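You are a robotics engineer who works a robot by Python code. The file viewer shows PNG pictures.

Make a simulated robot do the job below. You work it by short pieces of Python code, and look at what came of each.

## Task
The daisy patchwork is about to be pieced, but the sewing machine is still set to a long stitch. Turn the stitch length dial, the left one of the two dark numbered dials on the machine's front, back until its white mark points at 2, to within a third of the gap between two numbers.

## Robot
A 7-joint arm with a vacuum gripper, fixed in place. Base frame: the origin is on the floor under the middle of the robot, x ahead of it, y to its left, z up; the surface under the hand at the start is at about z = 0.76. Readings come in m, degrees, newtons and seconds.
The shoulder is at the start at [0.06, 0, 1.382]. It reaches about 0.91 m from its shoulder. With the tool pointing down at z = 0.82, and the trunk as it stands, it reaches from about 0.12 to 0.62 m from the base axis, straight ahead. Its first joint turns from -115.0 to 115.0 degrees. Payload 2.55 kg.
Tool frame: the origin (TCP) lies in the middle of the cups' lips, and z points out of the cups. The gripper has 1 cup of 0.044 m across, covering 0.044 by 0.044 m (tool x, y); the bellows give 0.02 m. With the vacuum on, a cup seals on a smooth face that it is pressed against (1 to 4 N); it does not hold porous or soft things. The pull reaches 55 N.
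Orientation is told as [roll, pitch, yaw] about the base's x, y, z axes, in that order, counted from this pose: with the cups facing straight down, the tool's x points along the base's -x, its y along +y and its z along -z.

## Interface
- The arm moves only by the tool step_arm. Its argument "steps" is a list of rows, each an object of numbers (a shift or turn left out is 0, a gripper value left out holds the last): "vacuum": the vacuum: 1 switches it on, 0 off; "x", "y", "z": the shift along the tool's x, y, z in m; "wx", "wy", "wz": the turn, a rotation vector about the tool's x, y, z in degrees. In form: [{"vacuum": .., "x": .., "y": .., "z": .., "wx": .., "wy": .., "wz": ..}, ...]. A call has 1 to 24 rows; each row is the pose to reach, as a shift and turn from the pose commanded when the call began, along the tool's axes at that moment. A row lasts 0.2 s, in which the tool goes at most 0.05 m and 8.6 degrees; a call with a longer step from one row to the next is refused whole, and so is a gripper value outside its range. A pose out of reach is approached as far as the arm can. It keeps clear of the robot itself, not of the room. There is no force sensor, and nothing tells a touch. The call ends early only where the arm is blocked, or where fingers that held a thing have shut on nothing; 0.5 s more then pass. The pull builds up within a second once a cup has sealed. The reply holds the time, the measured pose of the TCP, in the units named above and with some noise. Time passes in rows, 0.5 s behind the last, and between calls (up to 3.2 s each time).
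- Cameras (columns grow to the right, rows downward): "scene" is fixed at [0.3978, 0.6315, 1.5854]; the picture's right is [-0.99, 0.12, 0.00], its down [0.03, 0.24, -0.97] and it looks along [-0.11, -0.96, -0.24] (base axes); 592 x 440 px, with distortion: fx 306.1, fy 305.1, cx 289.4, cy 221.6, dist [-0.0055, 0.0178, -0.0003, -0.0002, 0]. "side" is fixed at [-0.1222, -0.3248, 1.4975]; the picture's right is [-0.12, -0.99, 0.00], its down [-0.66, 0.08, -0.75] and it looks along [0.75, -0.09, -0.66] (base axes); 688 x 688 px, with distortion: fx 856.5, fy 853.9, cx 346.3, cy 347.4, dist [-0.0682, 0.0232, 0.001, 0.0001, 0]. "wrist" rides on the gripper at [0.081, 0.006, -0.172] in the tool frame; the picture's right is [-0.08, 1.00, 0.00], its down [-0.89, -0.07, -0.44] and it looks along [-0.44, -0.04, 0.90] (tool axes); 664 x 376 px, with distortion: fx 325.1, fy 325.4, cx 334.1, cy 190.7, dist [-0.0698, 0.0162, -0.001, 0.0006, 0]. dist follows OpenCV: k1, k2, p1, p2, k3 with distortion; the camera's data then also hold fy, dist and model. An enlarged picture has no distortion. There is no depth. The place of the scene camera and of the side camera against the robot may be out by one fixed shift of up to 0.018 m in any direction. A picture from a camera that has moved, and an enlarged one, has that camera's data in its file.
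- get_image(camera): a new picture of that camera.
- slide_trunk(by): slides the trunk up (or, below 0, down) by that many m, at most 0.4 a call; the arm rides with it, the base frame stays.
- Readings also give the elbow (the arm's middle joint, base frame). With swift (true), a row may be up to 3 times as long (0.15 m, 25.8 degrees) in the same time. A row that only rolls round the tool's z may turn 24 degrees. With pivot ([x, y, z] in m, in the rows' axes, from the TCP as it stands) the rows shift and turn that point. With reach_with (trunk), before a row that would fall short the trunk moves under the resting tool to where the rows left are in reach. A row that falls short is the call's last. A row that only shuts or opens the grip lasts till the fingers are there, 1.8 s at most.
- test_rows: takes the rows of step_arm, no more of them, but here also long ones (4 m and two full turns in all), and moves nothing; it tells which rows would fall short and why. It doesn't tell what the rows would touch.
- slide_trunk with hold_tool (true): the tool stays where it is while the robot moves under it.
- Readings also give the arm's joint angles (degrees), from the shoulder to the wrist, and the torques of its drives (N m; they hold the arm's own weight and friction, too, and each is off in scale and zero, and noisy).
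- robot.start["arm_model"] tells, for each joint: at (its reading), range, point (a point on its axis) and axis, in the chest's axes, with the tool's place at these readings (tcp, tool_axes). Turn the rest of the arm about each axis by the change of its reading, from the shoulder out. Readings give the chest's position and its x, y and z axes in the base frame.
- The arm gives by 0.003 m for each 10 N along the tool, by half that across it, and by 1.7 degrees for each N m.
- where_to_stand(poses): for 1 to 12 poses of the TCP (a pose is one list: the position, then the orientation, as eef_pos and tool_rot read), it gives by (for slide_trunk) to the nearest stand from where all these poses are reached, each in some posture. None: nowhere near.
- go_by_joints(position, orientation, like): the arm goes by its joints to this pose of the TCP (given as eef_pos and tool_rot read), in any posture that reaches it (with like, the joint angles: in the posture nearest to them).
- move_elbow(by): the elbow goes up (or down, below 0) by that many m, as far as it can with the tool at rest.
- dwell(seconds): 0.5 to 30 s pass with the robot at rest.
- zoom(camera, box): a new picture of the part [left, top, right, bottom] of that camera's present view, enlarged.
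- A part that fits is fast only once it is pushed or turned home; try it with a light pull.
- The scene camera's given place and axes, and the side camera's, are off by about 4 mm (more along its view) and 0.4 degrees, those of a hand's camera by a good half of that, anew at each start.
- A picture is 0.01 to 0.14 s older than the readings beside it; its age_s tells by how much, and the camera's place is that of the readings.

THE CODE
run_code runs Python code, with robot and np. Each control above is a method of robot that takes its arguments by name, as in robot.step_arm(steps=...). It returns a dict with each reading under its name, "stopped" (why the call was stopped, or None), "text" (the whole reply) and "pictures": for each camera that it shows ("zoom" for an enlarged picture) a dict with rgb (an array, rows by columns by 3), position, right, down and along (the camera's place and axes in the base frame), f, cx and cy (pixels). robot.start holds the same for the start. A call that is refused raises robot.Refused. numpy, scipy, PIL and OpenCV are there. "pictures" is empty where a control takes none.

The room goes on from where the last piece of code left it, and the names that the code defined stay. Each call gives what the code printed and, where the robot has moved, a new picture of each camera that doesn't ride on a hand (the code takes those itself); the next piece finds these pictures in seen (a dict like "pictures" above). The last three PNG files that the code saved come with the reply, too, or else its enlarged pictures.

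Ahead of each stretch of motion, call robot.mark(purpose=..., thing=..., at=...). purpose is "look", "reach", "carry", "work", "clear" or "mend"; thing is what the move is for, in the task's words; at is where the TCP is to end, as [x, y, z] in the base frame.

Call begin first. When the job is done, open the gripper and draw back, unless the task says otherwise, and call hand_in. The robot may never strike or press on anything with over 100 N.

Request:
begin()

```text
The code runs in /workdir/runs/start0.
time: 0.0
eef_pos: [0.4106, -0.2307, 1.0642]
tool_rot: [0.0, 0.0, 0.1]
joint angles: [33.4, 30.2, 20.6, 97.8, 0.0, 31.4, -33.5]
joint torques: [0.34, -13.98, -9.4, -4.02, -0.08, 0.16, 0.25]
elbow: [0.2459, -0.1233, 1.5904]
trunk travel left (down, up): [-0.934, 0.056]
chest position: [-0.0002, 0.0004, 1.3818]
chest axes: [[1.0, 0.0002, -0.0007], [-0.0002, 1.0, -0.0001], [0.0007, 0.0001, 1.0]]
at 0 s; pictures: scene, side
```

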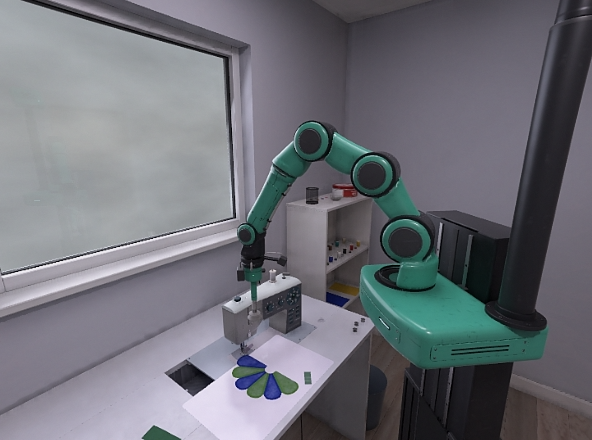

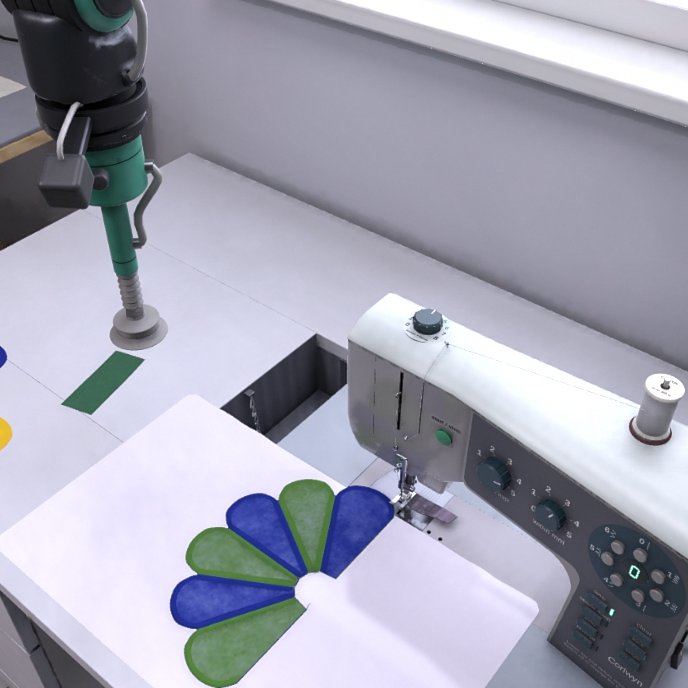

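```python
from PIL import Image
print(robot.start.keys())
print(robot.start['arm_model'])
z1=robot.zoom(camera='side',box=[460,425,590,555])
print(z1['text'])
p=z1['pictures']['zoom']; print({k:v for k,v in p.items() if k!='rgb'}, p['rgb'].shape)
Image.fromarray(p['rgb']).save('a.png')
z2=robot.zoom(camera='scene',box=[215,260,335,360])
p=z2['pictures']['zoom']; print({k:v for k,v in p.items() if k!='rgb'}, p['rgb'].shape)
Image.fromarray(p['rgb']).save('b.png')
w=robot.get_image(camera='wrist')
p=w['pictures']['wrist']; print({k:v for k,v in p.items() if k!='rgb'}, p['rgb'].shape)
Image.fromarray(p['rgb']).save('c.png')
```

```text
dict_keys(['stopped', 'text', 'time', 'eef_pos', 'tool_rot', 'joint angles', 'joint torques', 'elbow', 'trunk travel left (down, up)', 'chest position', 'chest axes', 'pictures', 'arm_model'])
{'at': [33.44, 30.18, 20.55, 97.82, 0.0, 31.45, -33.45], 'range': [[-112.0, 112.0], [-18.0, 155.0], [-26.0, 95.0], [2.0, 147.0], [-164.0, 164.0], [-115.0, 55.0], [-172.0, 172.0]], 'point': [[0.059, -0.0001, -0.0997], [0.059, -0.0001, 0.0003], [0.1247, -0.0436, 0.1359], [0.2448, -0.123, 0.2076], [0.3144, -0.1689, 0.14], [0.4082, -0.2307, -0.0434], [0.4082, -0.2307, -0.1134]], 'axis': [[0.0007, 0.0001, -1.0], [0.5511, 0.8344, 0.0005], [0.5511, 0.8344, 0.0005], [0.5511, 0.8344, 0.0005], [0.436, -0.2874, -0.8528], [0.5511, 0.8345, 0.0005], [0.0007, 0.0001, -1.0]], 'slides': [False, False, False, False, False, False, False], 'tcp': [0.4084, -0.2307, -0.3164], 'tool_axes': [[-1.0, -0.0002, -0.0007], [-0.0002, 1.0, 0.0001], [0.0007, 0.0001, -1.0]]}
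5.21 times; it has an f, cx and cy of its own
{'position': array([-0.1222, -0.3248,  1.4975]), 'right': array([-0.1152, -0.9933,  0.    ]), 'down': array([-0.656 ,  0.0761, -0.7509]), 'along': array([ 0.7459, -0.0865, -0.6604]), 'f': 4463.1, 'cx': -593.2, 'cy': -406.1, 'age_s': 0.049} (688, 688, 3)
{'position': array([0.3978, 0.6315, 1.5854]), 'right': array([-0.993,  0.118,  0.   ]), 'down': array([ 0.0285,  0.2402, -0.9703]), 'along': array([-0.1145, -0.9635, -0.2419]), 'f': 1353.5, 'cx': 359.7, 'cy': -170.5, 'age_s': 0.022} (444, 592, 3)
{'position': array([ 0.3296, -0.2239,  1.2368]), 'right': array([ 0.0786,  0.9969, -0.0013]), 'down': array([ 0.8931, -0.0698,  0.4445]), 'along': array([ 0.443 , -0.0361, -0.8958]), 'f': 325.1, 'cx': 334.1, 'cy': 190.7, 'fy': 325.4, 'dist': array([-0.0698,  0.0162, -0.001 ,  0.0006,  0.    ]), 'model': 'radial', 'age_s': 0.042} (376, 664, 3)
at 0 s; pictures: a.png, b.png, c.png
```

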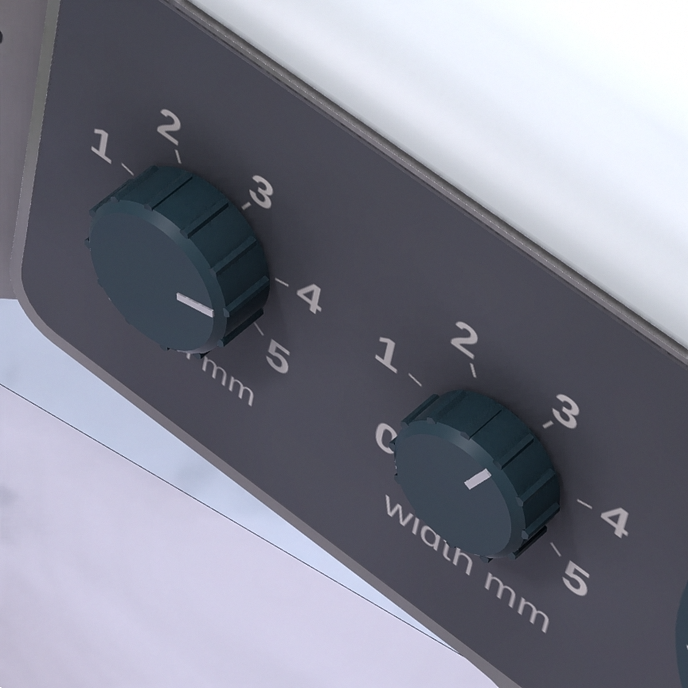

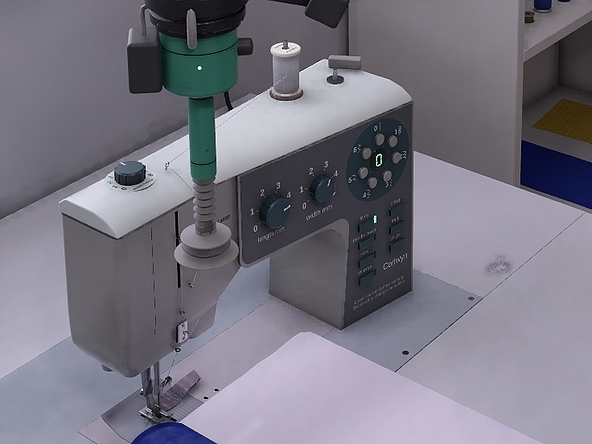

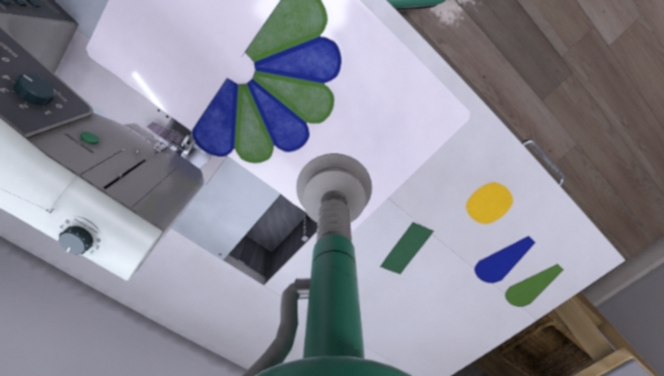

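```python
import cv2
def Z(cam,box,name):
    z=robot.zoom(camera=cam,box=box); p=z['pictures']['zoom']
    print(z['text'],{k:v for k,v in p.items() if k!='rgb'}, p['rgb'].shape)
    Image.fromarray(p['rgb']).save(name); return p
s1=z1['pictures']['zoom']; c1=z2['pictures']['zoom']; w0=w['pictures']['wrist']
c2=Z('scene',[255,285,309,325],'a.png')
w1=Z('wrist',[0,45,160,135],'b.png')
s2=Z('side',[340,290,688,688],'c.png')
```

```text
10.95 times; it has an f, cx and cy of its own {'position': array([0.3978, 0.6315, 1.5854]), 'right': array([-0.993,  0.118,  0.   ]), 'down': array([ 0.0285,  0.2402, -0.9703]), 'along': array([-0.1145, -0.9635, -0.2419]), 'f': 3351.6, 'cx': 376.9, 'cy': -694.4, 'age_s': 0.022} (444, 592, 3)
3.68 times; it has an f, cx and cy of its own {'position': array([ 0.3296, -0.2239,  1.2368]), 'right': array([ 0.0786,  0.9969, -0.0013]), 'down': array([ 0.8931, -0.0698,  0.4445]), 'along': array([ 0.443 , -0.0361, -0.8958]), 'f': 1195.4, 'cx': 1318.2, 'cy': 578.6, 'age_s': 0.042} (377, 664, 3)
1.69 times; it has an f, cx and cy of its own {'position': array([-0.1222, -0.3248,  1.4975]), 'right': array([-0.1152, -0.9933,  0.    ]), 'down': array([-0.656 ,  0.0761, -0.7509]), 'along': array([ 0.7459, -0.0865, -0.6604]), 'f': 1450.1, 'cx': 81.0, 'cy': 98.6, 'age_s': 0.049} (688, 688, 3)
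at 0 s; pictures: a.png, b.png, c.png
```

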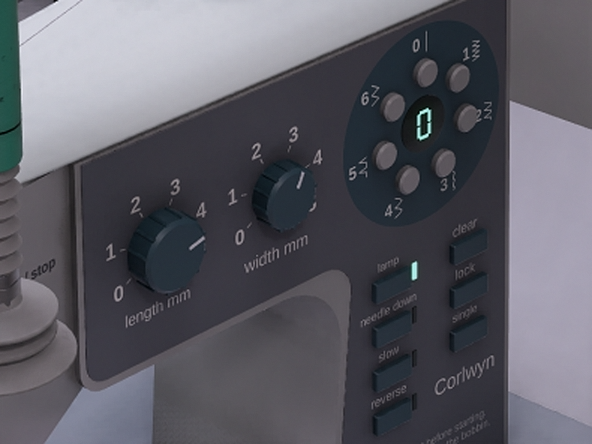

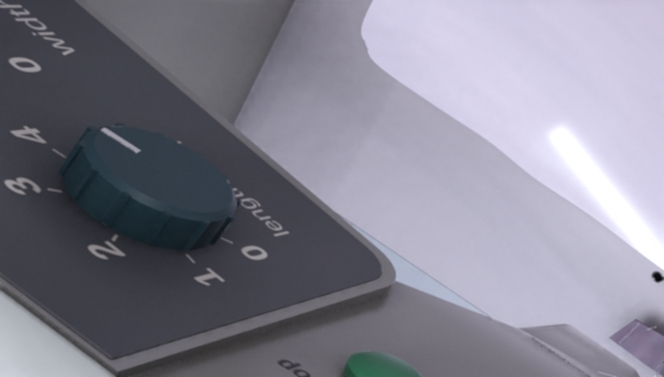

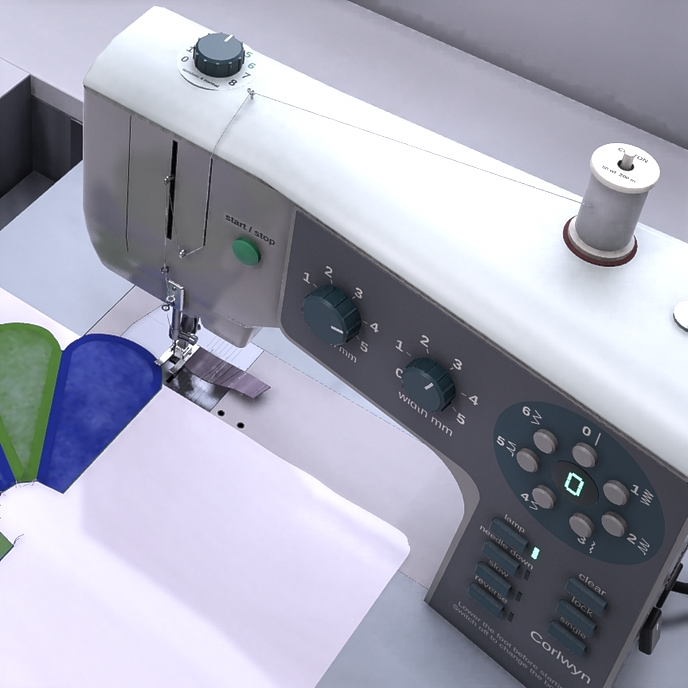

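```python
np.set_printoptions(precision=4,suppress=True)
def ray(p,uv):
    if 'dist' in p:
        K=np.array([[p['f'],0,p['cx']],[0,p['fy'],p['cy']],[0,0,1]])
        x,y=cv2.undistortPoints(np.array([[uv]],float),K,np.array(p['dist']))[0,0]
    else: x,y=(uv[0]-p['cx'])/p['f'],(uv[1]-p['cy'])/p['f']
    d=p['along']+x*p['right']+y*p['down']; return np.array(p['position']),d/np.linalg.norm(d)
def proj(p,X):
    v=np.array(X)-p['position']; x,y=v@p['right']/(v@p['along']),v@p['down']/(v@p['along'])
    if 'dist' in p:
        k1,k2,p1,p2,k3=p['dist']; r=x*x+y*y; s=1+k1*r+k2*r*r
        x,y=x*s+2*p1*x*y+p2*(r+2*x*x),y*s+p1*(r+2*y*y)+2*p2*x*y
    return np.stack([p['cx']+p['f']*x,p['cy']+p.get('fy',p['f'])*y],-1)
def tri(obs):
    A=np.zeros((3,3));b=np.zeros(3);R=[ray(*o) for o in obs]
    for o,d in R:
        M=np.eye(3)-np.outer(d,d);A+=M;b+=M@o
    X=np.linalg.solve(A,b); return X,np.array([np.linalg.norm(np.cross(X-o,d)) for o,d in R])
P={'mi':[(s1,(178,297)),(c2,(190,247)),(w1,(138,150))],
'mo':[(s1,(213,313)),(c2,(204,239)),(w1,(103,130))],
'1':[(s1,(101,146)),(c2,(111,252)),(w1,(208,277))],
'2':[(s1,(169,127)),(c2,(136,204)),(w1,(106,251))],
'3':[(s1,(261,192)),(c2,(175,187)),(w1,(24,185))],
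'4':[(s1,(309,298)),(c2,(201,210)),(w1,(29,134))],
'w0':[(s1,(386,437)),(c2,(240,236)),(w1,(25,65))],
'w1':[(s1,(386,354)),(c2,(233,197))],
'w2':[(s1,(464,340)),(c2,(257,151))],
'w3':[(s1,(566,411)),(c2,(293,134))],
'w4':[(s1,(615,521)),(c2,(318,157))],
'disp':[(s2,(574,484)),(c2,(424,124))],
'led':[(s2,(535,553)),(c2,(414,271))]}
for k,o in P.items():
    print(k,*tri(o[:2]),*(tri(o) if len(o)>2 else ''))
s3=Z('side',[80,260,200,380],'a.png')
c3=Z('scene',[235,298,275,328],'b.png')
print(proj(s3,robot.start['eef_pos']),proj(c3,robot.start['eef_pos']))
w2=Z('wrist',[270,140,400,240],'c.png')
print(proj(w2,robot.start['eef_pos']))
```

```text
mi [ 0.3313 -0.5046  0.9351] [0.0032 0.0032] [ 0.3359 -0.507   0.9336] [0.0063 0.0037 0.007 ]
mo [ 0.326  -0.5088  0.9361] [0.0028 0.0028] [ 0.3307 -0.5115  0.9346] [0.006  0.0037 0.0073]
1 [ 0.3613 -0.4984  0.9386] [0.003 0.003] [ 0.3657 -0.5005  0.9379] [0.0062 0.0032 0.0071]
2 [ 0.3513 -0.5059  0.9536] [0.0031 0.0031] [ 0.3559 -0.508   0.9526] [0.0061 0.0035 0.007 ]
3 [ 0.3361 -0.5172  0.9535] [0.0031 0.0031] [ 0.3405 -0.5195  0.9522] [0.0059 0.0036 0.0068]
4 [ 0.3257 -0.5243  0.939 ] [0.0034 0.0034] [ 0.3303 -0.527   0.9375] [0.0064 0.0037 0.007 ]
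w0 [ 0.3102 -0.5353  0.921 ] [0.0032 0.0032] [ 0.3151 -0.5383  0.9189] [0.0063 0.0041 0.0074]
w1 [ 0.3129 -0.5334  0.9389] [0.0032 0.0032]
w2 [ 0.3029 -0.5408  0.9537] [0.0032 0.0032]
w3 [ 0.2877 -0.5523  0.9538] [0.0034 0.0034]
w4 [ 0.2771 -0.5593  0.9395] [0.0035 0.0035]
disp [ 0.2306 -0.5922  0.9337] [0.0036 0.0036]
led [ 0.2348 -0.589   0.8699] [0.0036 0.0036]
5.66 times; it has an f, cx and cy of its own {'position': array([-0.1222, -0.3248,  1.4975]), 'right': array([-0.1152, -0.9933,  0.    ]), 'down': array([-0.656 ,  0.0761, -0.7509]), 'along': array([ 0.7459, -0.0865, -0.6604]), 'f': 4843.6, 'cx': 1517.2, 'cy': 500.8, 'age_s': 0.049} (688, 688, 3)
14.72 times; it has an f, cx and cy of its own {'position': array([0.3978, 0.6315, 1.5854]), 'right': array([-0.993,  0.118,  0.   ]), 'down': array([ 0.0285,  0.2402, -0.9703]), 'along': array([-0.1145, -0.9635, -0.2419]), 'f': 4506.8, 'cx': 802.2, 'cy': -1128.8, 'age_s': 0.022} (444, 592, 3)
[406.7588 378.956 ] [262.2854 281.6518]
3.75 times; it has an f, cx and cy of its own {'position': array([ 0.3296, -0.2239,  1.2368]), 'right': array([ 0.0786,  0.9969, -0.0013]), 'down': array([ 0.8931, -0.0698,  0.4445]), 'along': array([ 0.443 , -0.0361, -0.8958]), 'f': 1220.4, 'cx': 328.6, 'cy': 190.9, 'age_s': 0.042} (377, 664, 3)
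[327.3975 165.9156]
at 0 s; pictures: a.png, b.png, c.png
```

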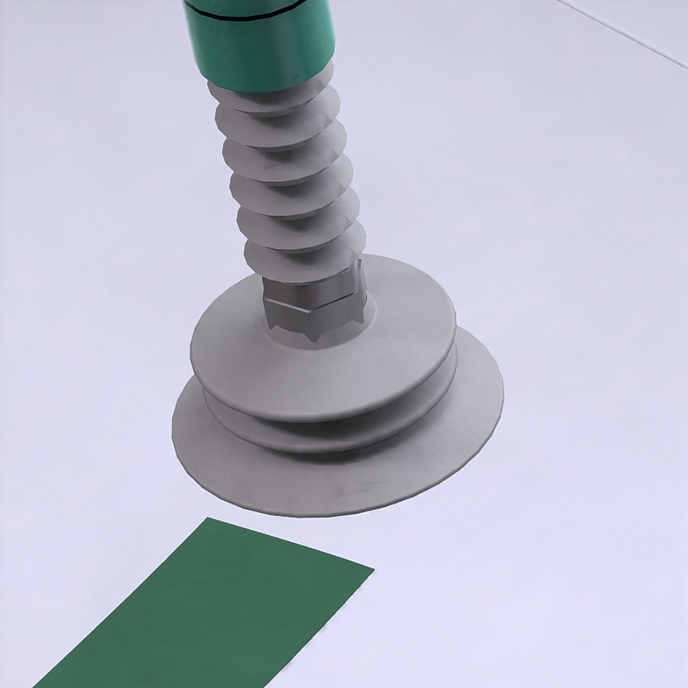

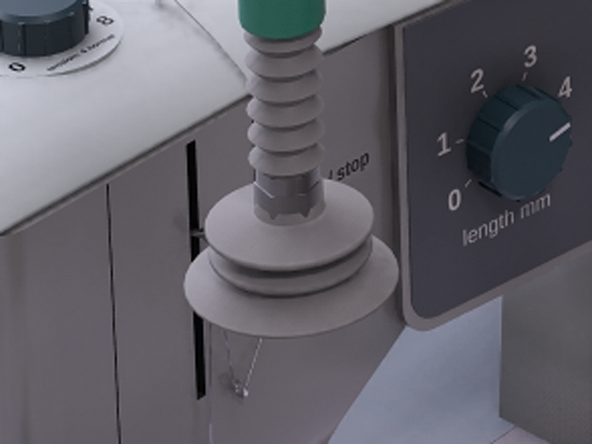

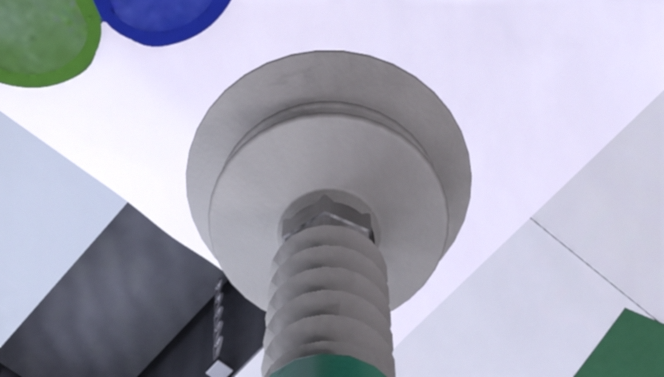

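```python
from scipy.optimize import least_squares
from scipy.spatial.transform import Rotation as Ro
def adj(p,dt,dr):
    q=dict(p);R=Ro.from_rotvec(dr).as_matrix()
    q['position']=p['position']+dt
    for k in('right','down','along'): q[k]=R@p[k]
    return q
def which(p):
    return 0 if p['position'][0]<-0.1 and p['position'][2]>1.45 else 1 if p['position'][1]>0.6 else 2
tcp0=np.array(robot.start['eef_pos'])
def cams(x,p):
    i=which(p)
    return adj(p,(x[:3] if i<2 else 0)+x[3+6*i:6+6*i],x[6+6*i:9+6*i])
keys=list(P)
def res(x):
    r=[x[:3]/0.009]
    for i in range(3):
        s=1 if i<2 else .55
        r+=[x[3+6*i:6+6*i]/(0.003*s),x[6+6*i:9+6*i]/np.radians(.3*s)]
    for j,k in enumerate(keys):
        X=x[21+3*j:24+3*j]
        for p,uv in P[k]: r.append((proj(cams(x,p),X)-uv)/2)
    r.append((proj(cams(x,s3),tcp0)-(338,410))/4)
    r.append((proj(cams(x,c3),tcp0)-(291.5,279))/4)
    r.append((proj(cams(x,w2),tcp0)-(329,181))/6)
    return np.concatenate(r)
x0=np.concatenate([np.zeros(21)]+[tri(P[k])[0] for k in keys])
sol=least_squares(res,x0,x_scale=0.01);xb=sol.x
print(sol.cost,xb[:21].reshape(-1,3))
X={k:xb[21+3*j:24+3*j] for j,k in enumerate(keys)}
for k in keys: print(k,X[k])
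pts=np.array([X[k] for k in keys if k not in('mi','mo','disp','led')])
m=pts.mean(0);print(np.linalg.svd(pts-m)[2])
u=np.linalg.svd((pts-m)[:,:2])[2][0];u=np.array([*u,0]);u*=-np.sign(u[0]);up=np.array([0,0,1.]);n=np.cross(u,up)
print(u,n,[(k,round((X[k]-m)@n,4)) for k in keys])
def rect(p,C,half=0.035,N=560):
    g=(np.arange(N)-N/2)*2*half/N
    G=C+g[None,:,None]*u-g[:,None,None]*up
    uv=proj(p,G).astype(np.float32)
    return cv2.remap(p['rgb'],uv[...,0],uv[...,1],cv2.INTER_CUBIC)
Cp=(X['1']+X['4'])/2-up*0.007
h=(X['mi']-m)@n
im=np.vstack([np.hstack([rect(cams(xb,p),Cp+n*d,N=420) for p in(s1,c2,w1)]) for d in(0,h)])
Image.fromarray(im).save('a.png');print(Cp,h)
```

```text
4.389521565941612 [[ 0.0058 -0.0076 -0.0008]
 [ 0.0009 -0.0007 -0.0002]
 [-0.0045 -0.0012  0.0027]
 [-0.0002 -0.0001  0.0001]
 [ 0.0039 -0.0023 -0.0005]
 [-0.0021  0.     -0.0001]
 [-0.0003  0.002  -0.0013]]
mi [ 0.3398 -0.514   0.93  ]
mo [ 0.3346 -0.5183  0.9314]
1 [ 0.3699 -0.5078  0.934 ]
2 [ 0.36   -0.5152  0.9488]
3 [ 0.3444 -0.5265  0.9488]
4 [ 0.3339 -0.5338  0.9342]
w0 [ 0.3189 -0.5451  0.9156]
w1 [ 0.3214 -0.543   0.9339]
w2 [ 0.3113 -0.5504  0.9488]
w3 [ 0.296  -0.5621  0.9487]
w4 [ 0.2854 -0.5692  0.9341]
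disp [ 0.239  -0.6027  0.928 ]
led [ 0.2434 -0.5999  0.8635]
[[-0.8076 -0.5889 -0.03  ]
 [ 0.0208  0.0224 -0.9995]
 [-0.5893  0.8079  0.0058]]
[-0.808  -0.5892  0.    ] [-0.5892  0.808   0.    ] [('mi', np.float64(0.0128)), ('mo', np.float64(0.0123)), ('1', np.float64(0.0)), ('2', np.float64(-0.0001)), ('3', np.float64(-0.0001)), ('4', np.float64(0.0002)), ('w0', np.float64(-0.0)), ('w1', np.float64(0.0001)), ('w2', np.float64(0.0001)), ('w3', np.float64(-0.0003)), ('w4', np.float64(0.0001)), ('disp', np.float64(0.0005)), ('led', np.float64(0.0002))]
[ 0.3519 -0.5208  0.9271] 0.012801136737194617
at 0 s; pictures: a.png
```

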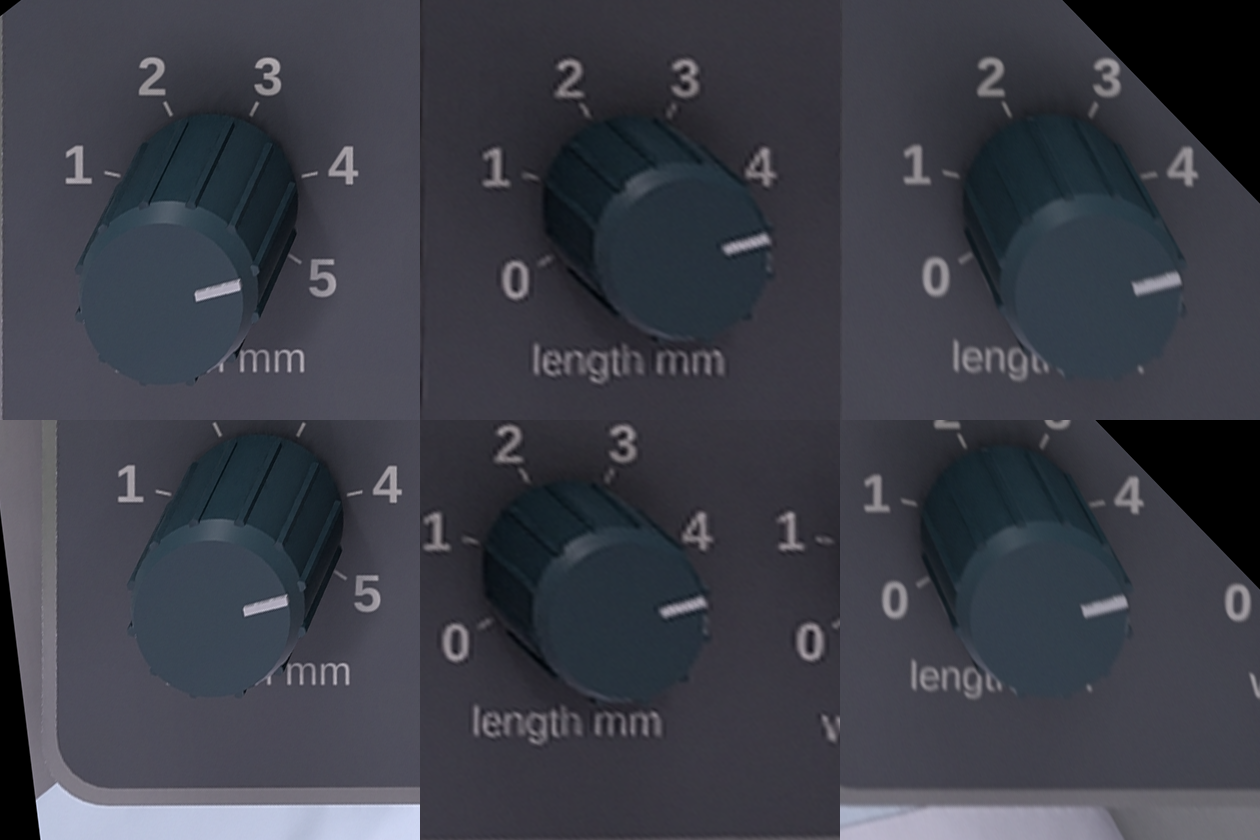

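```python
Cp=Cp+up*0.0013; F=Cp+n*0.0124; print(F)
R0=np.diag([-1.,1,-1])
def Rof(rpy): return Ro.from_euler('xyz',rpy,degrees=True).as_matrix()@R0
def rpyof(R): return Ro.from_matrix(R@R0.T).as_euler('xyz',degrees=True)
Rs=Rof(robot.start['tool_rot'])
ax=np.cross([0,0,-1.],-n)
Ra=Ro.from_rotvec(ax*np.pi/2).as_matrix()@Rs
def roll(R,a): return R@Ro.from_euler('z',a,degrees=True).as_matrix()
print(Ra,rpyof(Ra))
def row(p0,R0_,p,R,**k):
    d=R0_.T@(p-p0);wv=Ro.from_matrix(R0_.T@R).as_rotvec(degrees=True)
    return dict(x=float(d[0]),y=float(d[1]),z=float(d[2]),wx=float(wv[0]),wy=float(wv[1]),wz=float(wv[2]),**k)
poses=[(F+n*.06,Ra),(F-n*.01,Ra),(F-n*.01,roll(Ra,-50)),(F-n*.01,roll(Ra,-105)),(F+n*.07,roll(Ra,-105))]
print(robot.where_to_stand(poses=[[*map(float,p),*map(float,rpyof(R))] for p,R in poses])['text'])
print(robot.test_rows(steps=[row(tcp0,Rs,p,R) for p,R in poses])['text'])
c4=Z('scene',[170,100,570,400],'a.png')
```

```text
[ 0.3446 -0.5108  0.9284]
[[-0.6537  0.4749  0.5892]
 [-0.4767  0.3463 -0.808 ]
 [-0.5878 -0.809  -0.    ]] [-90.     -36.0011  36.1011]
by: -0.1
would fall short: row 1, 2, 3, 4, 5 (row 1: joint 3, 5 at its end (1 is at the shoulder); short by 0.149 m and 47.0 degrees; another posture of the arm reaches the last pose; with reach_with the robot looks for a place from which the rows are in reach)
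1.48 times; it has an f, cx and cy of its own {'position': array([0.3978, 0.6315, 1.5854]), 'right': array([-0.993,  0.118,  0.   ]), 'down': array([ 0.0285,  0.2402, -0.9703]), 'along': array([-0.1145, -0.9635, -0.2419]), 'f': 451.6, 'cx': 178.5, 'cy': 179.9, 'age_s': 0.022} (444, 592, 3)
at 0 s; pictures: scene, side, a.png
```

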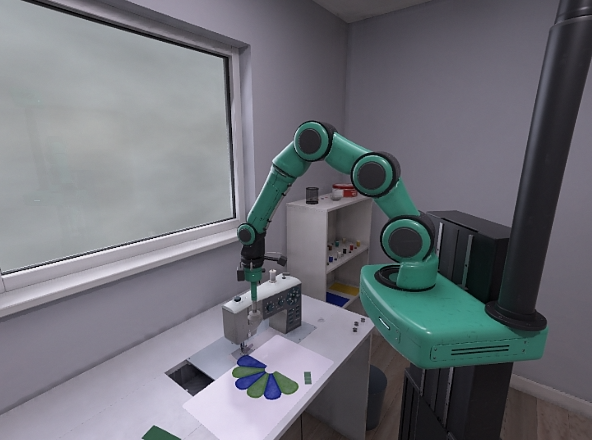

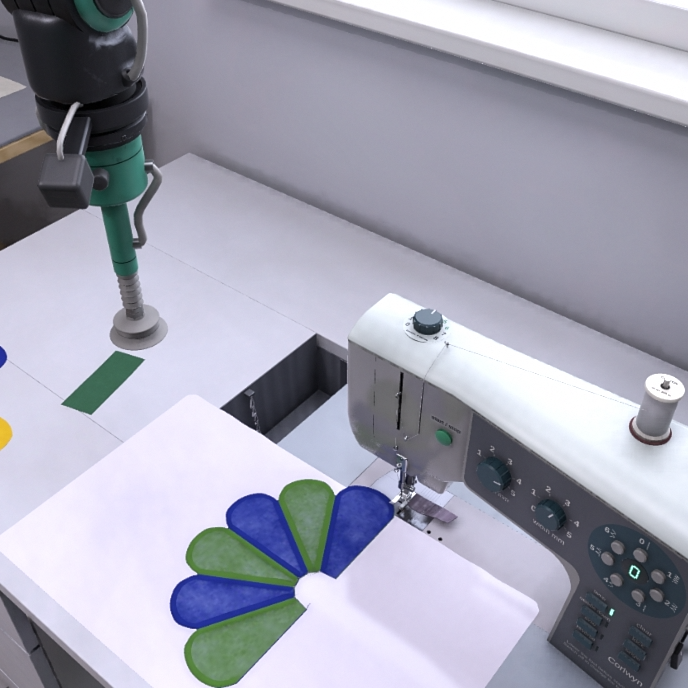

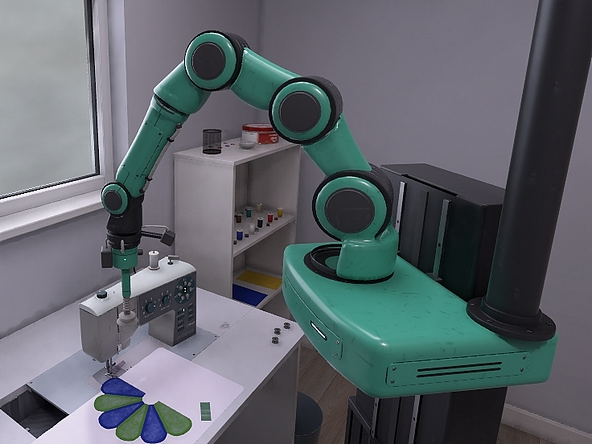

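```python
AM=robot.start['arm_model']
q0=np.array(AM['at']);rng=np.array(AM['range'])
def fk(q,cz):
    R=np.eye(3);t=np.array([0.001,0,cz]);J=[]
    for i in range(7):
        p=np.array(AM['point'][i]);a=np.array(AM['axis'][i]);a=a/np.linalg.norm(a)
        J.append(R@p+t)
        Ri=Ro.from_rotvec(a*np.radians(q[i]-q0[i])).as_matrix()
        t=t+R@(p-Ri@p);R=R@Ri
    return R@np.array(AM['tcp'])+t,R@np.array(AM['tool_axes']).T,np.array(J)
def ik(p,R,cz,qs):
    def f(q):
        a,b,_=fk(q,cz);return np.concatenate([(a-p)*1000,Ro.from_matrix(b@R.T).as_rotvec(degrees=True)*5,(q-qs)*.01])
    s=least_squares(f,np.clip(qs,rng[:,0]+.1,rng[:,1]-.1),bounds=rng.T);return s.x,np.linalg.norm(s.fun[:6])
def onz(p,uv,z):
    o,d=ray(cams(xb,p),uv);return o+d*(z-o[2])/d[2]
print('platform',[onz(c4,uv,1.275) for uv in[(286,248),(296,278),(345,328),(385,352),(555,335),(330,258)]])
print('table',[onz(c4,uv,.76) for uv in[(304,325),(215,443),(275,340)]])
for dz in(0,-.1,-.15,-.2,-.25,-.3):
    for d in(.06,-.01):
        q,e=ik(F+n*d,Ra,1.382+dz,np.array([65,50,40,90,0,-80,-50.]))
        print(dz,d,q.round(1),round(e,2),fk(q,1.382+dz)[2][3:6].round(3).tolist())
```

```text
platform [array([ 0.1303, -0.0845,  1.275 ]), array([0.1553, 0.0281, 1.275 ]), array([0.1453, 0.1634, 1.275 ]), array([0.1236, 0.2138, 1.275 ]), array([-0.0938,  0.2074,  1.275 ]), array([ 0.0727, -0.0348,  1.275 ])]
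table [array([-0.159 , -0.6347,  0.76  ]), array([ 0.2237, -0.201 ,  0.76  ]), array([-0.0378, -0.5655,  0.76  ])]
0 0.06 [ 70.   93.8  34.6  58.1 -16.2 -96.2 -55.8] 0.0 [[0.148, -0.242, 1.247], [0.157, -0.265, 1.142], [0.148, -0.242, 0.928]]
0 -0.01 [ 66.6  98.6  25.8  51.  -12.7 -85.5 -53. ] 0.0 [[0.165, -0.243, 1.241], [0.183, -0.283, 1.143], [0.19, -0.298, 0.928]]
-0.1 0.06 [ 70.   68.4  44.4  77.1 -16.3 -99.5 -56.8] 0.0 [[0.155, -0.26, 1.246], [0.161, -0.277, 1.14], [0.148, -0.242, 0.928]]
-0.1 -0.01 [ 66.5  72.4  36.9  70.1 -12.6 -89.4 -53.9] 0.0 [[0.174, -0.262, 1.244], [0.189, -0.296, 1.143], [0.19, -0.298, 0.928]]
-0.15 0.06 [ 69.9  57.1  46.5  86.3 -16.3 -99.4 -56.8] 0.0 [[0.154, -0.259, 1.246], [0.161, -0.276, 1.14], [0.148, -0.242, 0.928]]
-0.15 -0.01 [ 66.5  61.2  39.3  78.7 -12.6 -89.2 -53.9] 0.0 [[0.173, -0.262, 1.244], [0.188, -0.296, 1.143], [0.19, -0.298, 0.928]]
-0.2 0.06 [ 69.9  46.4  46.6  95.4 -16.2 -98.1 -56.4] 0.0 [[0.152, -0.252, 1.246], [0.159, -0.271, 1.141], [0.148, -0.242, 0.928]]
-0.2 -0.01 [ 66.5  50.8  40.2  86.9 -12.6 -87.9 -53.6] 0.0 [[0.171, -0.255, 1.243], [0.186, -0.291, 1.143], [0.19, -0.298, 0.928]]
-0.25 0.06 [ 69.9  36.4  45.  104.4 -16.1 -95.5 -55.6] 0.0 [[0.147, -0.238, 1.247], [0.156, -0.262, 1.142], [0.148, -0.242, 0.928]]
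-0.25 -0.01 [ 66.5  41.1  39.5  94.7 -12.7 -85.4 -53. ] 0.0 [[0.165, -0.242, 1.241], [0.183, -0.282, 1.143], [0.19, -0.298, 0.928]]
-0.3 0.06 [ 69.9  26.9  41.9 112.8 -16.  -91.5 -54.5] 0.0 [[0.139, -0.216, 1.246], [0.15, -0.247, 1.143], [0.148, -0.242, 0.928]]
-0.3 -0.01 [ 66.5  32.2  37.6 101.8 -12.8 -81.7 -52.2] 0.0 [[0.157, -0.223, 1.236], [0.177, -0.269, 1.141], [0.19, -0.298, 0.928]]
at 0 s; pictures: none, as the robot has not moved
```

```python
def ss(t): t=np.clip(t,0,1);return t*t*(3-2*t)
def path(p0,N=22,stand=.035):
    out=[];pe=F+n*stand;pc=F+n*.10
    phf=np.arctan2(-n[1],-n[0])
    for i in range(1,N+1):
        t=i/N;s=.5*t+.5*ss(t)
        p=(1-s)**2*p0+2*s*(1-s)*pc+s*s*pe
        ph=np.arctan2(p[1],p[0]-.06);b=ss((s-.45)/.55);ph=(1-b)*ph+b*phf
        a=np.cross([0,0,-1.],[np.cos(ph),np.sin(ph),0])
        out.append((p,Ro.from_rotvec(a*np.pi/2*s).as_matrix()@Rs))
    return out
pa=path(tcp0);q=q0.copy();pl,Rl=tcp0,Rs
for p,R in pa:
    q,e=ik(p,R,1.382,q);J=fk(q,1.382)[2]
    print(p.round(3),q.round(0),round(e,1),J[5].round(2),round(np.linalg.norm(p-pl),3),round(np.degrees(Ro.from_matrix(Rl.T@R).magnitude()),1));pl,Rl=p,R
print(robot.test_rows(steps=[row(tcp0,Rs,p,R) for p,R in pa+[(F-n*.012,Ra),(F-n*.012,roll(Ra,-108))]])['text'])
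```

```text
[ 0.404 -0.241  1.057] [ 35.  30.  22.  99.  -0.  27. -35.] 0.0 [ 0.4  -0.23  1.33] 0.014 2.3
[ 0.397 -0.253  1.049] [ 37.  29.  23. 101.  -0.  22. -37.] 0.0 [ 0.38 -0.24  1.32] 0.016 2.8
[ 0.389 -0.267  1.04 ] [ 39.  29.  25. 103.  -0.  16. -39.] 0.0 [ 0.36 -0.24  1.31] 0.018 3.3
[ 0.38  -0.282  1.03 ] [ 41.  28.  27. 104.  -0.   9. -41.] 0.0 [ 0.34 -0.24  1.3 ] 0.02 3.7
[ 0.371 -0.297  1.02 ] [ 44.  28.  29. 105.  -2.   1. -42.] 0.0 [ 0.32 -0.24  1.28] 0.021 4.1
[ 0.362 -0.314  1.009] [ 46.  29.  32. 105.   0.  -7. -46.] 0.0 [ 0.3  -0.24  1.27] 0.021 4.4
[ 0.354 -0.33   0.999] [ 48.  31.  34. 105.   0. -15. -49.] 0.0 [ 0.28 -0.24  1.25] 0.021 4.7
[ 0.346 -0.347  0.989] [ 51.  33.  37. 105.   0. -24. -51.] 0.0 [ 0.26 -0.24  1.23] 0.021 4.9
[ 0.338 -0.363  0.979] [ 53.  35.  39. 103.   0. -32. -53.] 0.0 [ 0.24 -0.24  1.2 ] 0.02 5.1
[ 0.332 -0.379  0.97 ] [ 54.  39.  42. 100.   0. -41. -54.] 0.0 [ 0.23 -0.24  1.18] 0.019 5.2
[ 0.326 -0.393  0.962] [ 56.  42.  44.  97.  -0. -48. -56.] 0.0 [ 0.22 -0.23  1.16] 0.018 5.2
[ 0.322 -0.407  0.955] [ 57.  47.  45.  93.  -1. -56. -57.] 0.0 [ 0.21 -0.23  1.13] 0.016 5.2
[ 0.319 -0.42   0.949] [ 59.  51.  47.  89.  -2. -62. -58.] 0.0 [ 0.2  -0.23  1.1 ] 0.015 5.1
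[ 0.317 -0.431  0.943] [ 61.  56.  47.  84.  -3. -68. -58.] 0.0 [ 0.19 -0.23  1.08] 0.013 5.0
[ 0.315 -0.442  0.939] [ 63.  61.  48.  80.  -5. -73. -58.] 0.0 [ 0.18 -0.23  1.05] 0.011 4.8
[ 0.315 -0.451  0.935] [ 65.  67.  47.  75.  -8. -78. -58.] 0.0 [ 0.17 -0.24  1.03] 0.01 4.7
[ 0.315 -0.459  0.933] [ 66.  72.  46.  70. -10. -81. -57.] 0.0 [ 0.17 -0.24  1.01] 0.008 4.4
[ 0.317 -0.466  0.931] [ 67.  76.  45.  65. -12. -84. -56.] 0.0 [ 0.16 -0.25  0.99] 0.007 4.1
[ 0.318 -0.471  0.93 ] [ 68.  81.  44.  60. -14. -86. -56.] 0.0 [ 0.16 -0.25  0.97] 0.006 3.7
[ 0.32  -0.476  0.929] [ 69.  85.  42.  56. -14. -88. -55.] 0.0 [ 0.16 -0.26  0.95] 0.005 3.3
[ 0.322 -0.48   0.928] [ 69.  89.  41.  52. -15. -90. -55.] 0.0 [ 0.16 -0.26  0.94] 0.004 2.8
[ 0.324 -0.483  0.928] [ 69.  92.  39.  49. -15. -91. -54.] 0.0 [ 0.16 -0.26  0.93] 0.003 2.3
every row is in reach
at 0 s; pictures: scene, side
```

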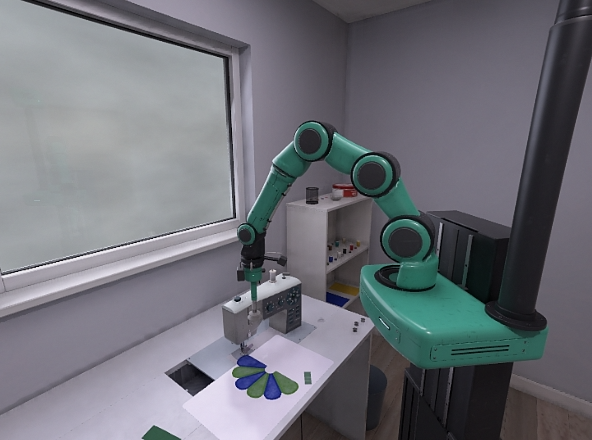

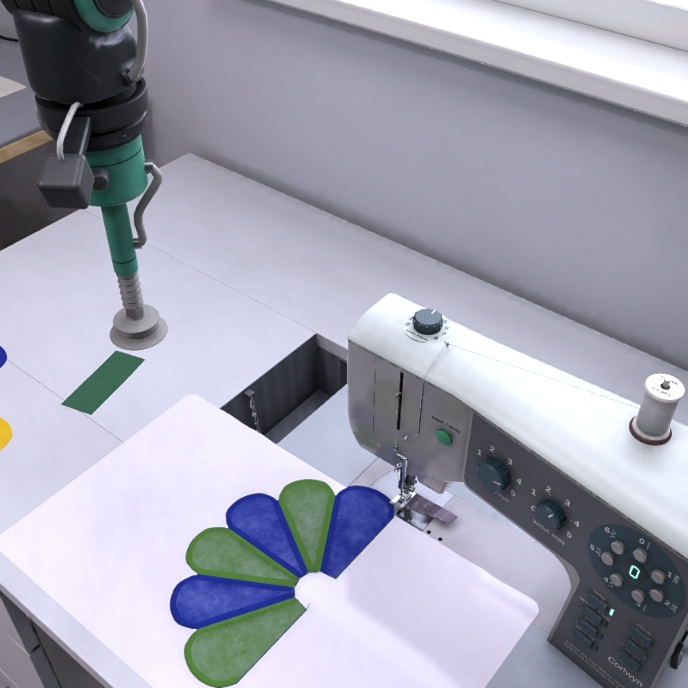

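```python
pa=path(tcp0,N=20)
pa=[(p,roll(R,20*ss((i+1)/20))) for i,(p,R) in enumerate(pa)]
Rb=pa[-1][1]
t=robot.test_rows(steps=[row(tcp0,Rs,p,R) for p,R in pa+[(F-n*.012,Rb),(F-n*.012,roll(Rb,-125)),(F+n*.07,roll(Rb,-125))]])['text'];print(t)
if 'every row' in t:
    robot.mark(purpose='reach',thing='stitch length dial',at=[float(v) for v in pa[-1][0]])
    r=robot.step_arm(steps=[row(tcp0,Rs,p,R,vacuum=0) for p,R in pa]);print(r['text'],r['stopped'])
    pc,Rc=pa[-1];print(pc,rpyof(Rc))
    s4=Z('side',[410,430,540,560],'a.png')
    c5=Z('scene',[255,295,295,325],'b.png')
    w3=Z('wrist',[240,130,430,260],'c.png')
```

```text
every row is in reach
time: 4.5
eef_pos: [0.3217, -0.4836, 0.9286]
tool_rot: [-90.0, -56.1, 35.7]
joint angles: [68.7, 89.9, 44.6, 45.3, -14.5, -89.8, -34.0]
joint torques: [-0.08, -14.32, -5.03, -1.96, 0.03, -0.67, 0.2]
elbow: [0.1504, -0.2271, 1.2446]
joints allow a turn about the tool's z of: [200.0, -140.0]
trunk travel left (down, up): [-0.934, 0.056]
chest position: [0.0003, -0.0009, 1.3804]
chest axes: [[1.0, 0.0, 0.0], [0.0, 1.0, 0.0006], [0.0, -0.0006, 1.0]] None
[ 0.324  -0.4825  0.9284] [-90.     -56.0011  36.1011]
5.22 times; it has an f, cx and cy of its own {'position': array([-0.1222, -0.3248,  1.4975]), 'right': array([-0.1152, -0.9933,  0.    ]), 'down': array([-0.656 ,  0.0761, -0.7509]), 'along': array([ 0.7459, -0.0865, -0.6604]), 'f': 4471.5, 'cx': -331.5, 'cy': -432.9, 'age_s': 0.028} (688, 688, 3)
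14.76 times; it has an f, cx and cy of its own {'position': array([0.3978, 0.6315, 1.5854]), 'right': array([-0.993,  0.118,  0.   ]), 'down': array([ 0.0285,  0.2402, -0.9703]), 'along': array([-0.1145, -0.9635, -0.2419]), 'f': 4519.1, 'cx': 508.8, 'cy': -1088.3, 'age_s': 0.034} (444, 592, 3)
2.87 times; it has an f, cx and cy of its own {'position': array([ 0.1887, -0.3664,  0.8571]), 'right': array([ 0.7048,  0.5116, -0.4914]), 'down': array([0.0963, 0.6174, 0.7808]), 'along': array([ 0.7028, -0.5976,  0.3859]), 'f': 934.6, 'cx': 329.4, 'cy': 175.6, 'age_s': 0.021} (377, 664, 3)
at 4 s; pictures: scene, side, a.png, b.png, c.png
```

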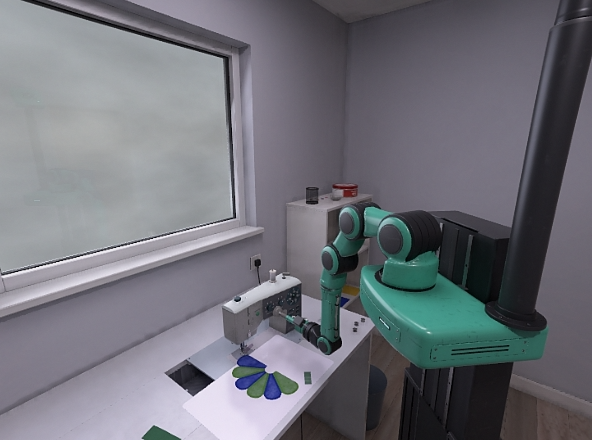

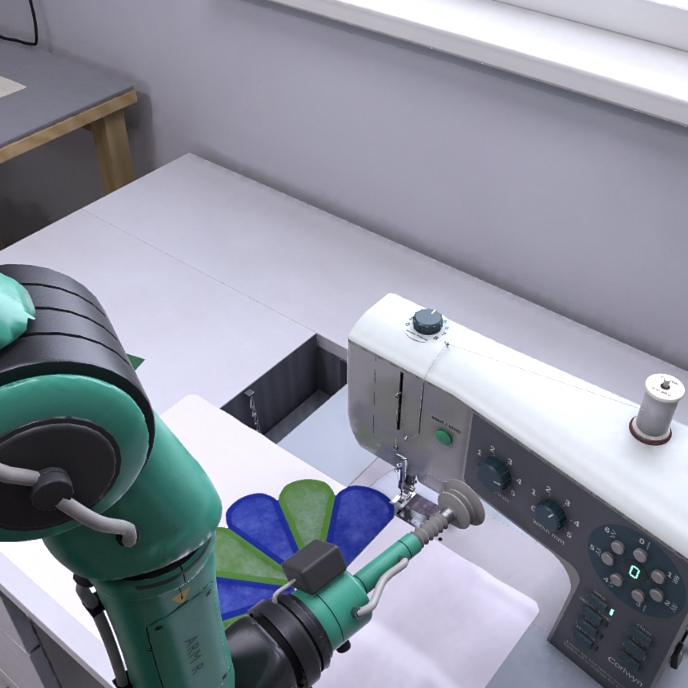

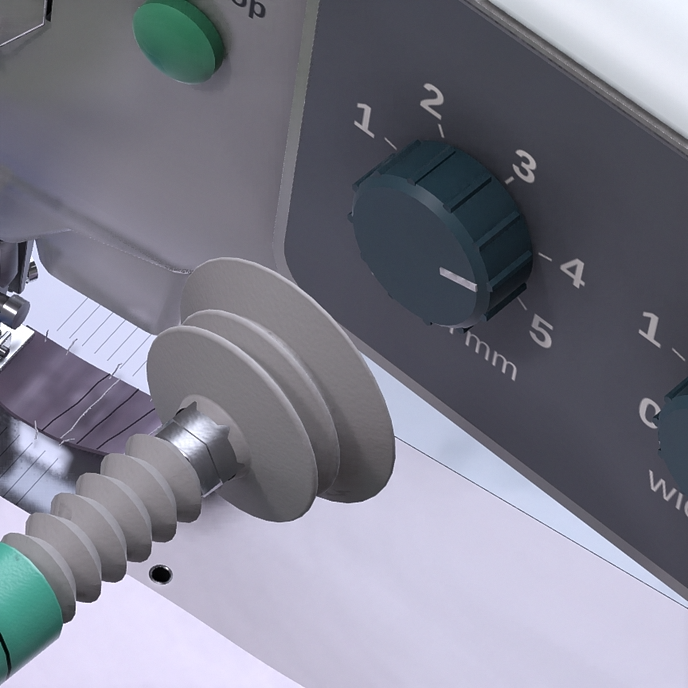

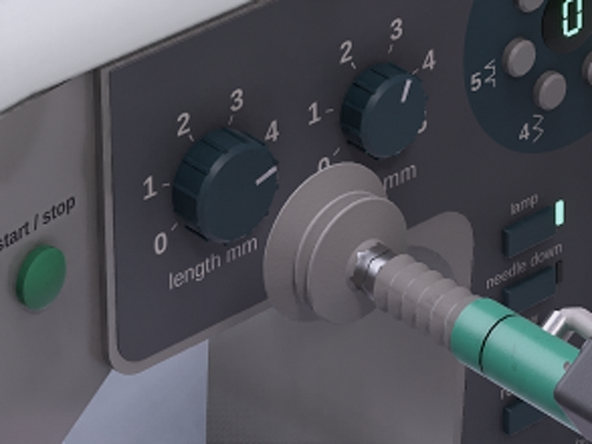

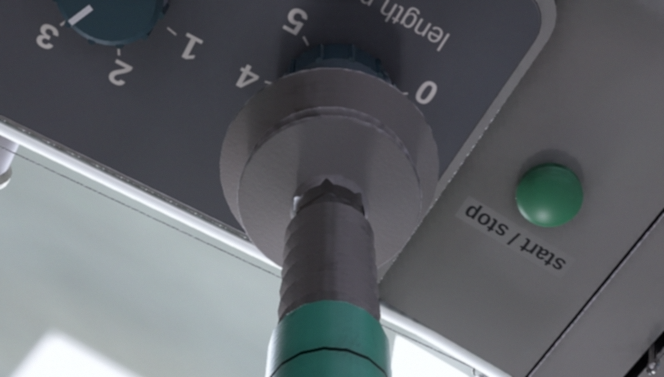

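```python
def onpl(p,uv,C):
    o,d=ray(cams(xb,p),uv);return o+d*((C-o)@n)/(d@n)
E=[(s4,e) for e in[(182,305),(190,277),(222,258),(260,265),(300,288),(340,325),(375,378),(394,435),(390,475),(370,498),(345,502)]]+[(c5,e) for e in[(264,260),(272,225),(295,190),(320,170),(348,162),(372,170),(385,190),(270,293),(285,312),(302,319)]]
def fitc(E,C0):
    s=least_squares(lambda x:[(np.linalg.norm(onpl(p,e,x[:3])-x[:3])-x[3])*1000 for p,e in E],[*C0,.022]);return s.x,np.abs(s.fun).max()
xc,e=fitc(E,pc);print(xc,e,'cup-F in u,up,n',[(xc[:3]-F)@a for a in(u,up,n)])
print('reading-F',[(np.array(r['eef_pos'])-F)@a for a in(u,up,n)])
for k,uv in {'4':(248,77),'w1':(191,47),'w2':(121,73),'w3':(48,37)}.items():
    Y=onpl(w3,uv,Cp);print(k,(Y-X[k])@u,(Y-X[k])@up)
a0,a5=onpl(w3,(426,93),Cp),onpl(w3,(295,22),Cp);print([(a-Cp)@b for a in(a0,a5) for b in(u,up)])
for i in range(3):
    g=robot.get_image(camera='wrist');print(g['text'],g['pictures']['wrist']['position'],g['pictures']['wrist']['along'])
ims=[]
for C,rad in((F,.0132),(xc[:3],xc[3])):
    l=[]
    for p in(s4,c5,w3):
        im=rect(cams(xb,p),C,N=420).copy();cv2.circle(im,(210,210),int(rad*6000),(255,0,0),1);l.append(im)
    ims.append(np.hstack(l))
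Image.fromarray(np.vstack(ims)).save('a.png')
```

```text
[ 0.3225 -0.4848  0.9278  0.0224] 0.5874448155167994 cup-F in u,up,n [np.float64(0.002530768640334643), np.float64(-0.0006066130473409981), np.float64(0.03401621880042301)]
reading-F [np.float64(0.002492406968128696), np.float64(0.00020853857656810693), np.float64(0.035456583700221256)]
4 -0.0014362796402285969 0.004110685860585606
w1 -0.0010893531437095952 0.004343071468142279
w2 -0.0012965778777929988 0.004345139718942681
w3 -0.0009469856859499551 0.004698480363828472
[np.float64(-0.020505470398793357), np.float64(-0.008586545964440195), np.float64(0.017294623349565125), np.float64(-0.008482207805194153)]
taken [ 0.1887 -0.3664  0.8571] [ 0.7028 -0.5976  0.3859]
taken [ 0.1887 -0.3664  0.8571] [ 0.7028 -0.5976  0.3859]
taken [ 0.1887 -0.3664  0.8571] [ 0.7028 -0.5976  0.3859]
at 4 s; pictures: a.png
```

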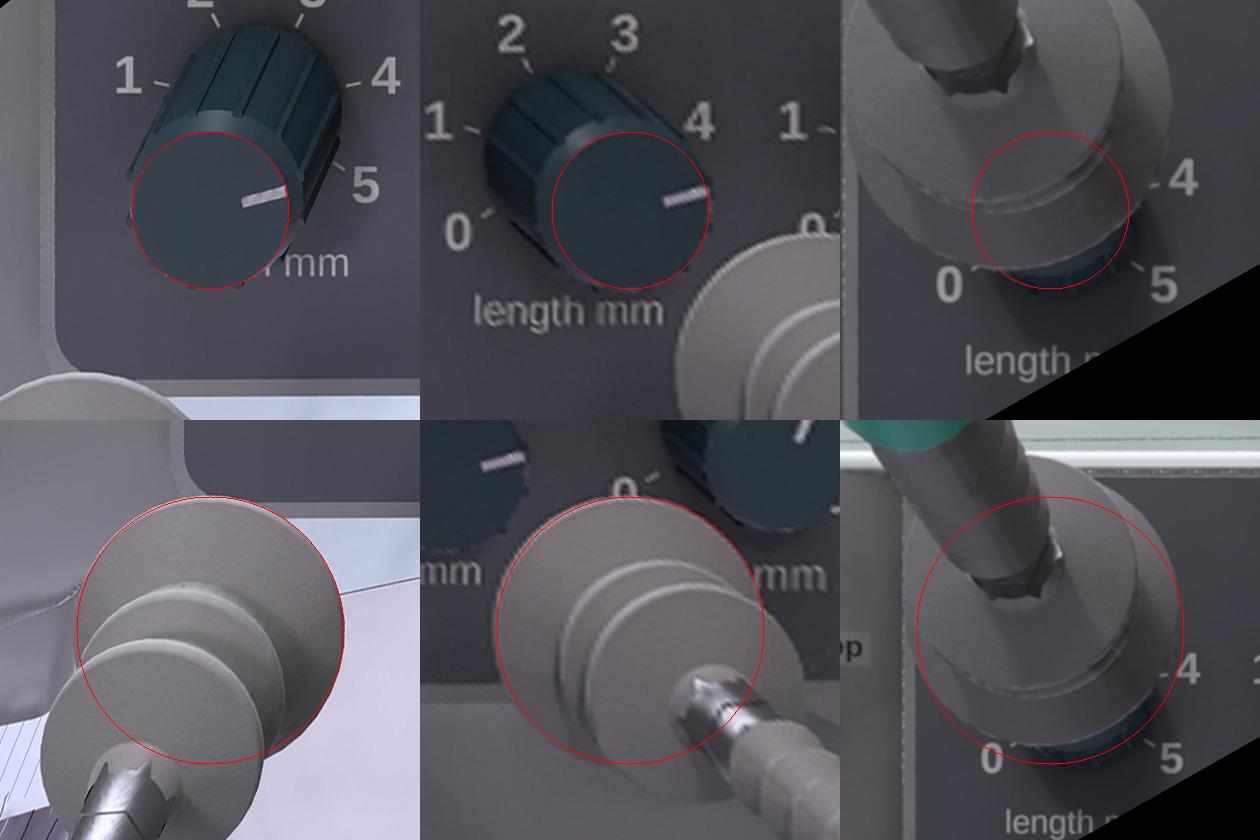

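```python
pg=pc-u*.0022+up*.0005-n*(.034+.005)
robot.mark(purpose='reach',thing='stitch length dial',at=[float(v) for v in pg])
lat=-u*.0022+up*.0005
rows=[row(pc,Rc,pc+lat*min(1,(i+1)/3)-n*d,Rc,vacuum=(1 if i>=6 else 0)) for i,d in enumerate([.006,.015,.024,.030,.034,.037,.039])]
r=robot.step_arm(steps=rows);print(r['text'],r['stopped']);pc=pg
print('reading-F',[(np.array(r['eef_pos'])-F)@a for a in(u,up,n)])
s5=Z('side',[430,420,545,535],'a.png')
c6=Z('scene',[255,295,295,325],'b.png')
w4=Z('wrist',[240,130,430,260],'c.png')
```

```text
time: 6.7
eef_pos: [0.3456, -0.513, 0.9287]
tool_rot: [-89.9, -55.8, 35.6]
joint angles: [66.5, 92.7, 39.9, 41.4, -12.4, -84.0, -32.8]
joint torques: [0.13, -15.04, -5.74, -2.39, -0.02, -0.76, 0.21]
elbow: [0.159, -0.2265, 1.242]
joints allow a turn about the tool's z of: [200.0, -140.0]
trunk travel left (down, up): [-0.934, 0.056]
chest position: [0.0004, -0.001, 1.3804]
chest axes: [[1.0, 0.0, -0.0001], [0.0, 1.0, 0.0006], [0.0001, -0.0006, 1.0]] None
reading-F [np.float64(0.0005045594792043989), np.float64(0.0003085385765680959), np.float64(-0.0023801505980870657)]
5.91 times; it has an f, cx and cy of its own {'position': array([-0.1222, -0.3248,  1.4975]), 'right': array([-0.1152, -0.9933,  0.    ]), 'down': array([-0.656 ,  0.0761, -0.7509]), 'along': array([ 0.7459, -0.0865, -0.6604]), 'f': 5061.2, 'cx': -494.4, 'cy': -430.7, 'age_s': 0.044} (688, 688, 3)
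14.76 times; it has an f, cx and cy of its own {'position': array([0.3978, 0.6315, 1.5854]), 'right': array([-0.993,  0.118,  0.   ]), 'down': array([ 0.0285,  0.2402, -0.9703]), 'along': array([-0.1145, -0.9635, -0.2419]), 'f': 4519.1, 'cx': 508.8, 'cy': -1088.3, 'age_s': 0.05} (444, 592, 3)
2.87 times; it has an f, cx and cy of its own {'position': array([ 0.2132, -0.3944,  0.8577]), 'right': array([ 0.7048,  0.5099, -0.4932]), 'down': array([0.0976, 0.619 , 0.7793]), 'along': array([ 0.7027, -0.5974,  0.3865]), 'f': 934.6, 'cx': 329.4, 'cy': 175.6, 'age_s': 0.037} (377, 664, 3)
at 7 s; pictures: scene, side, a.png, b.png, c.png
```

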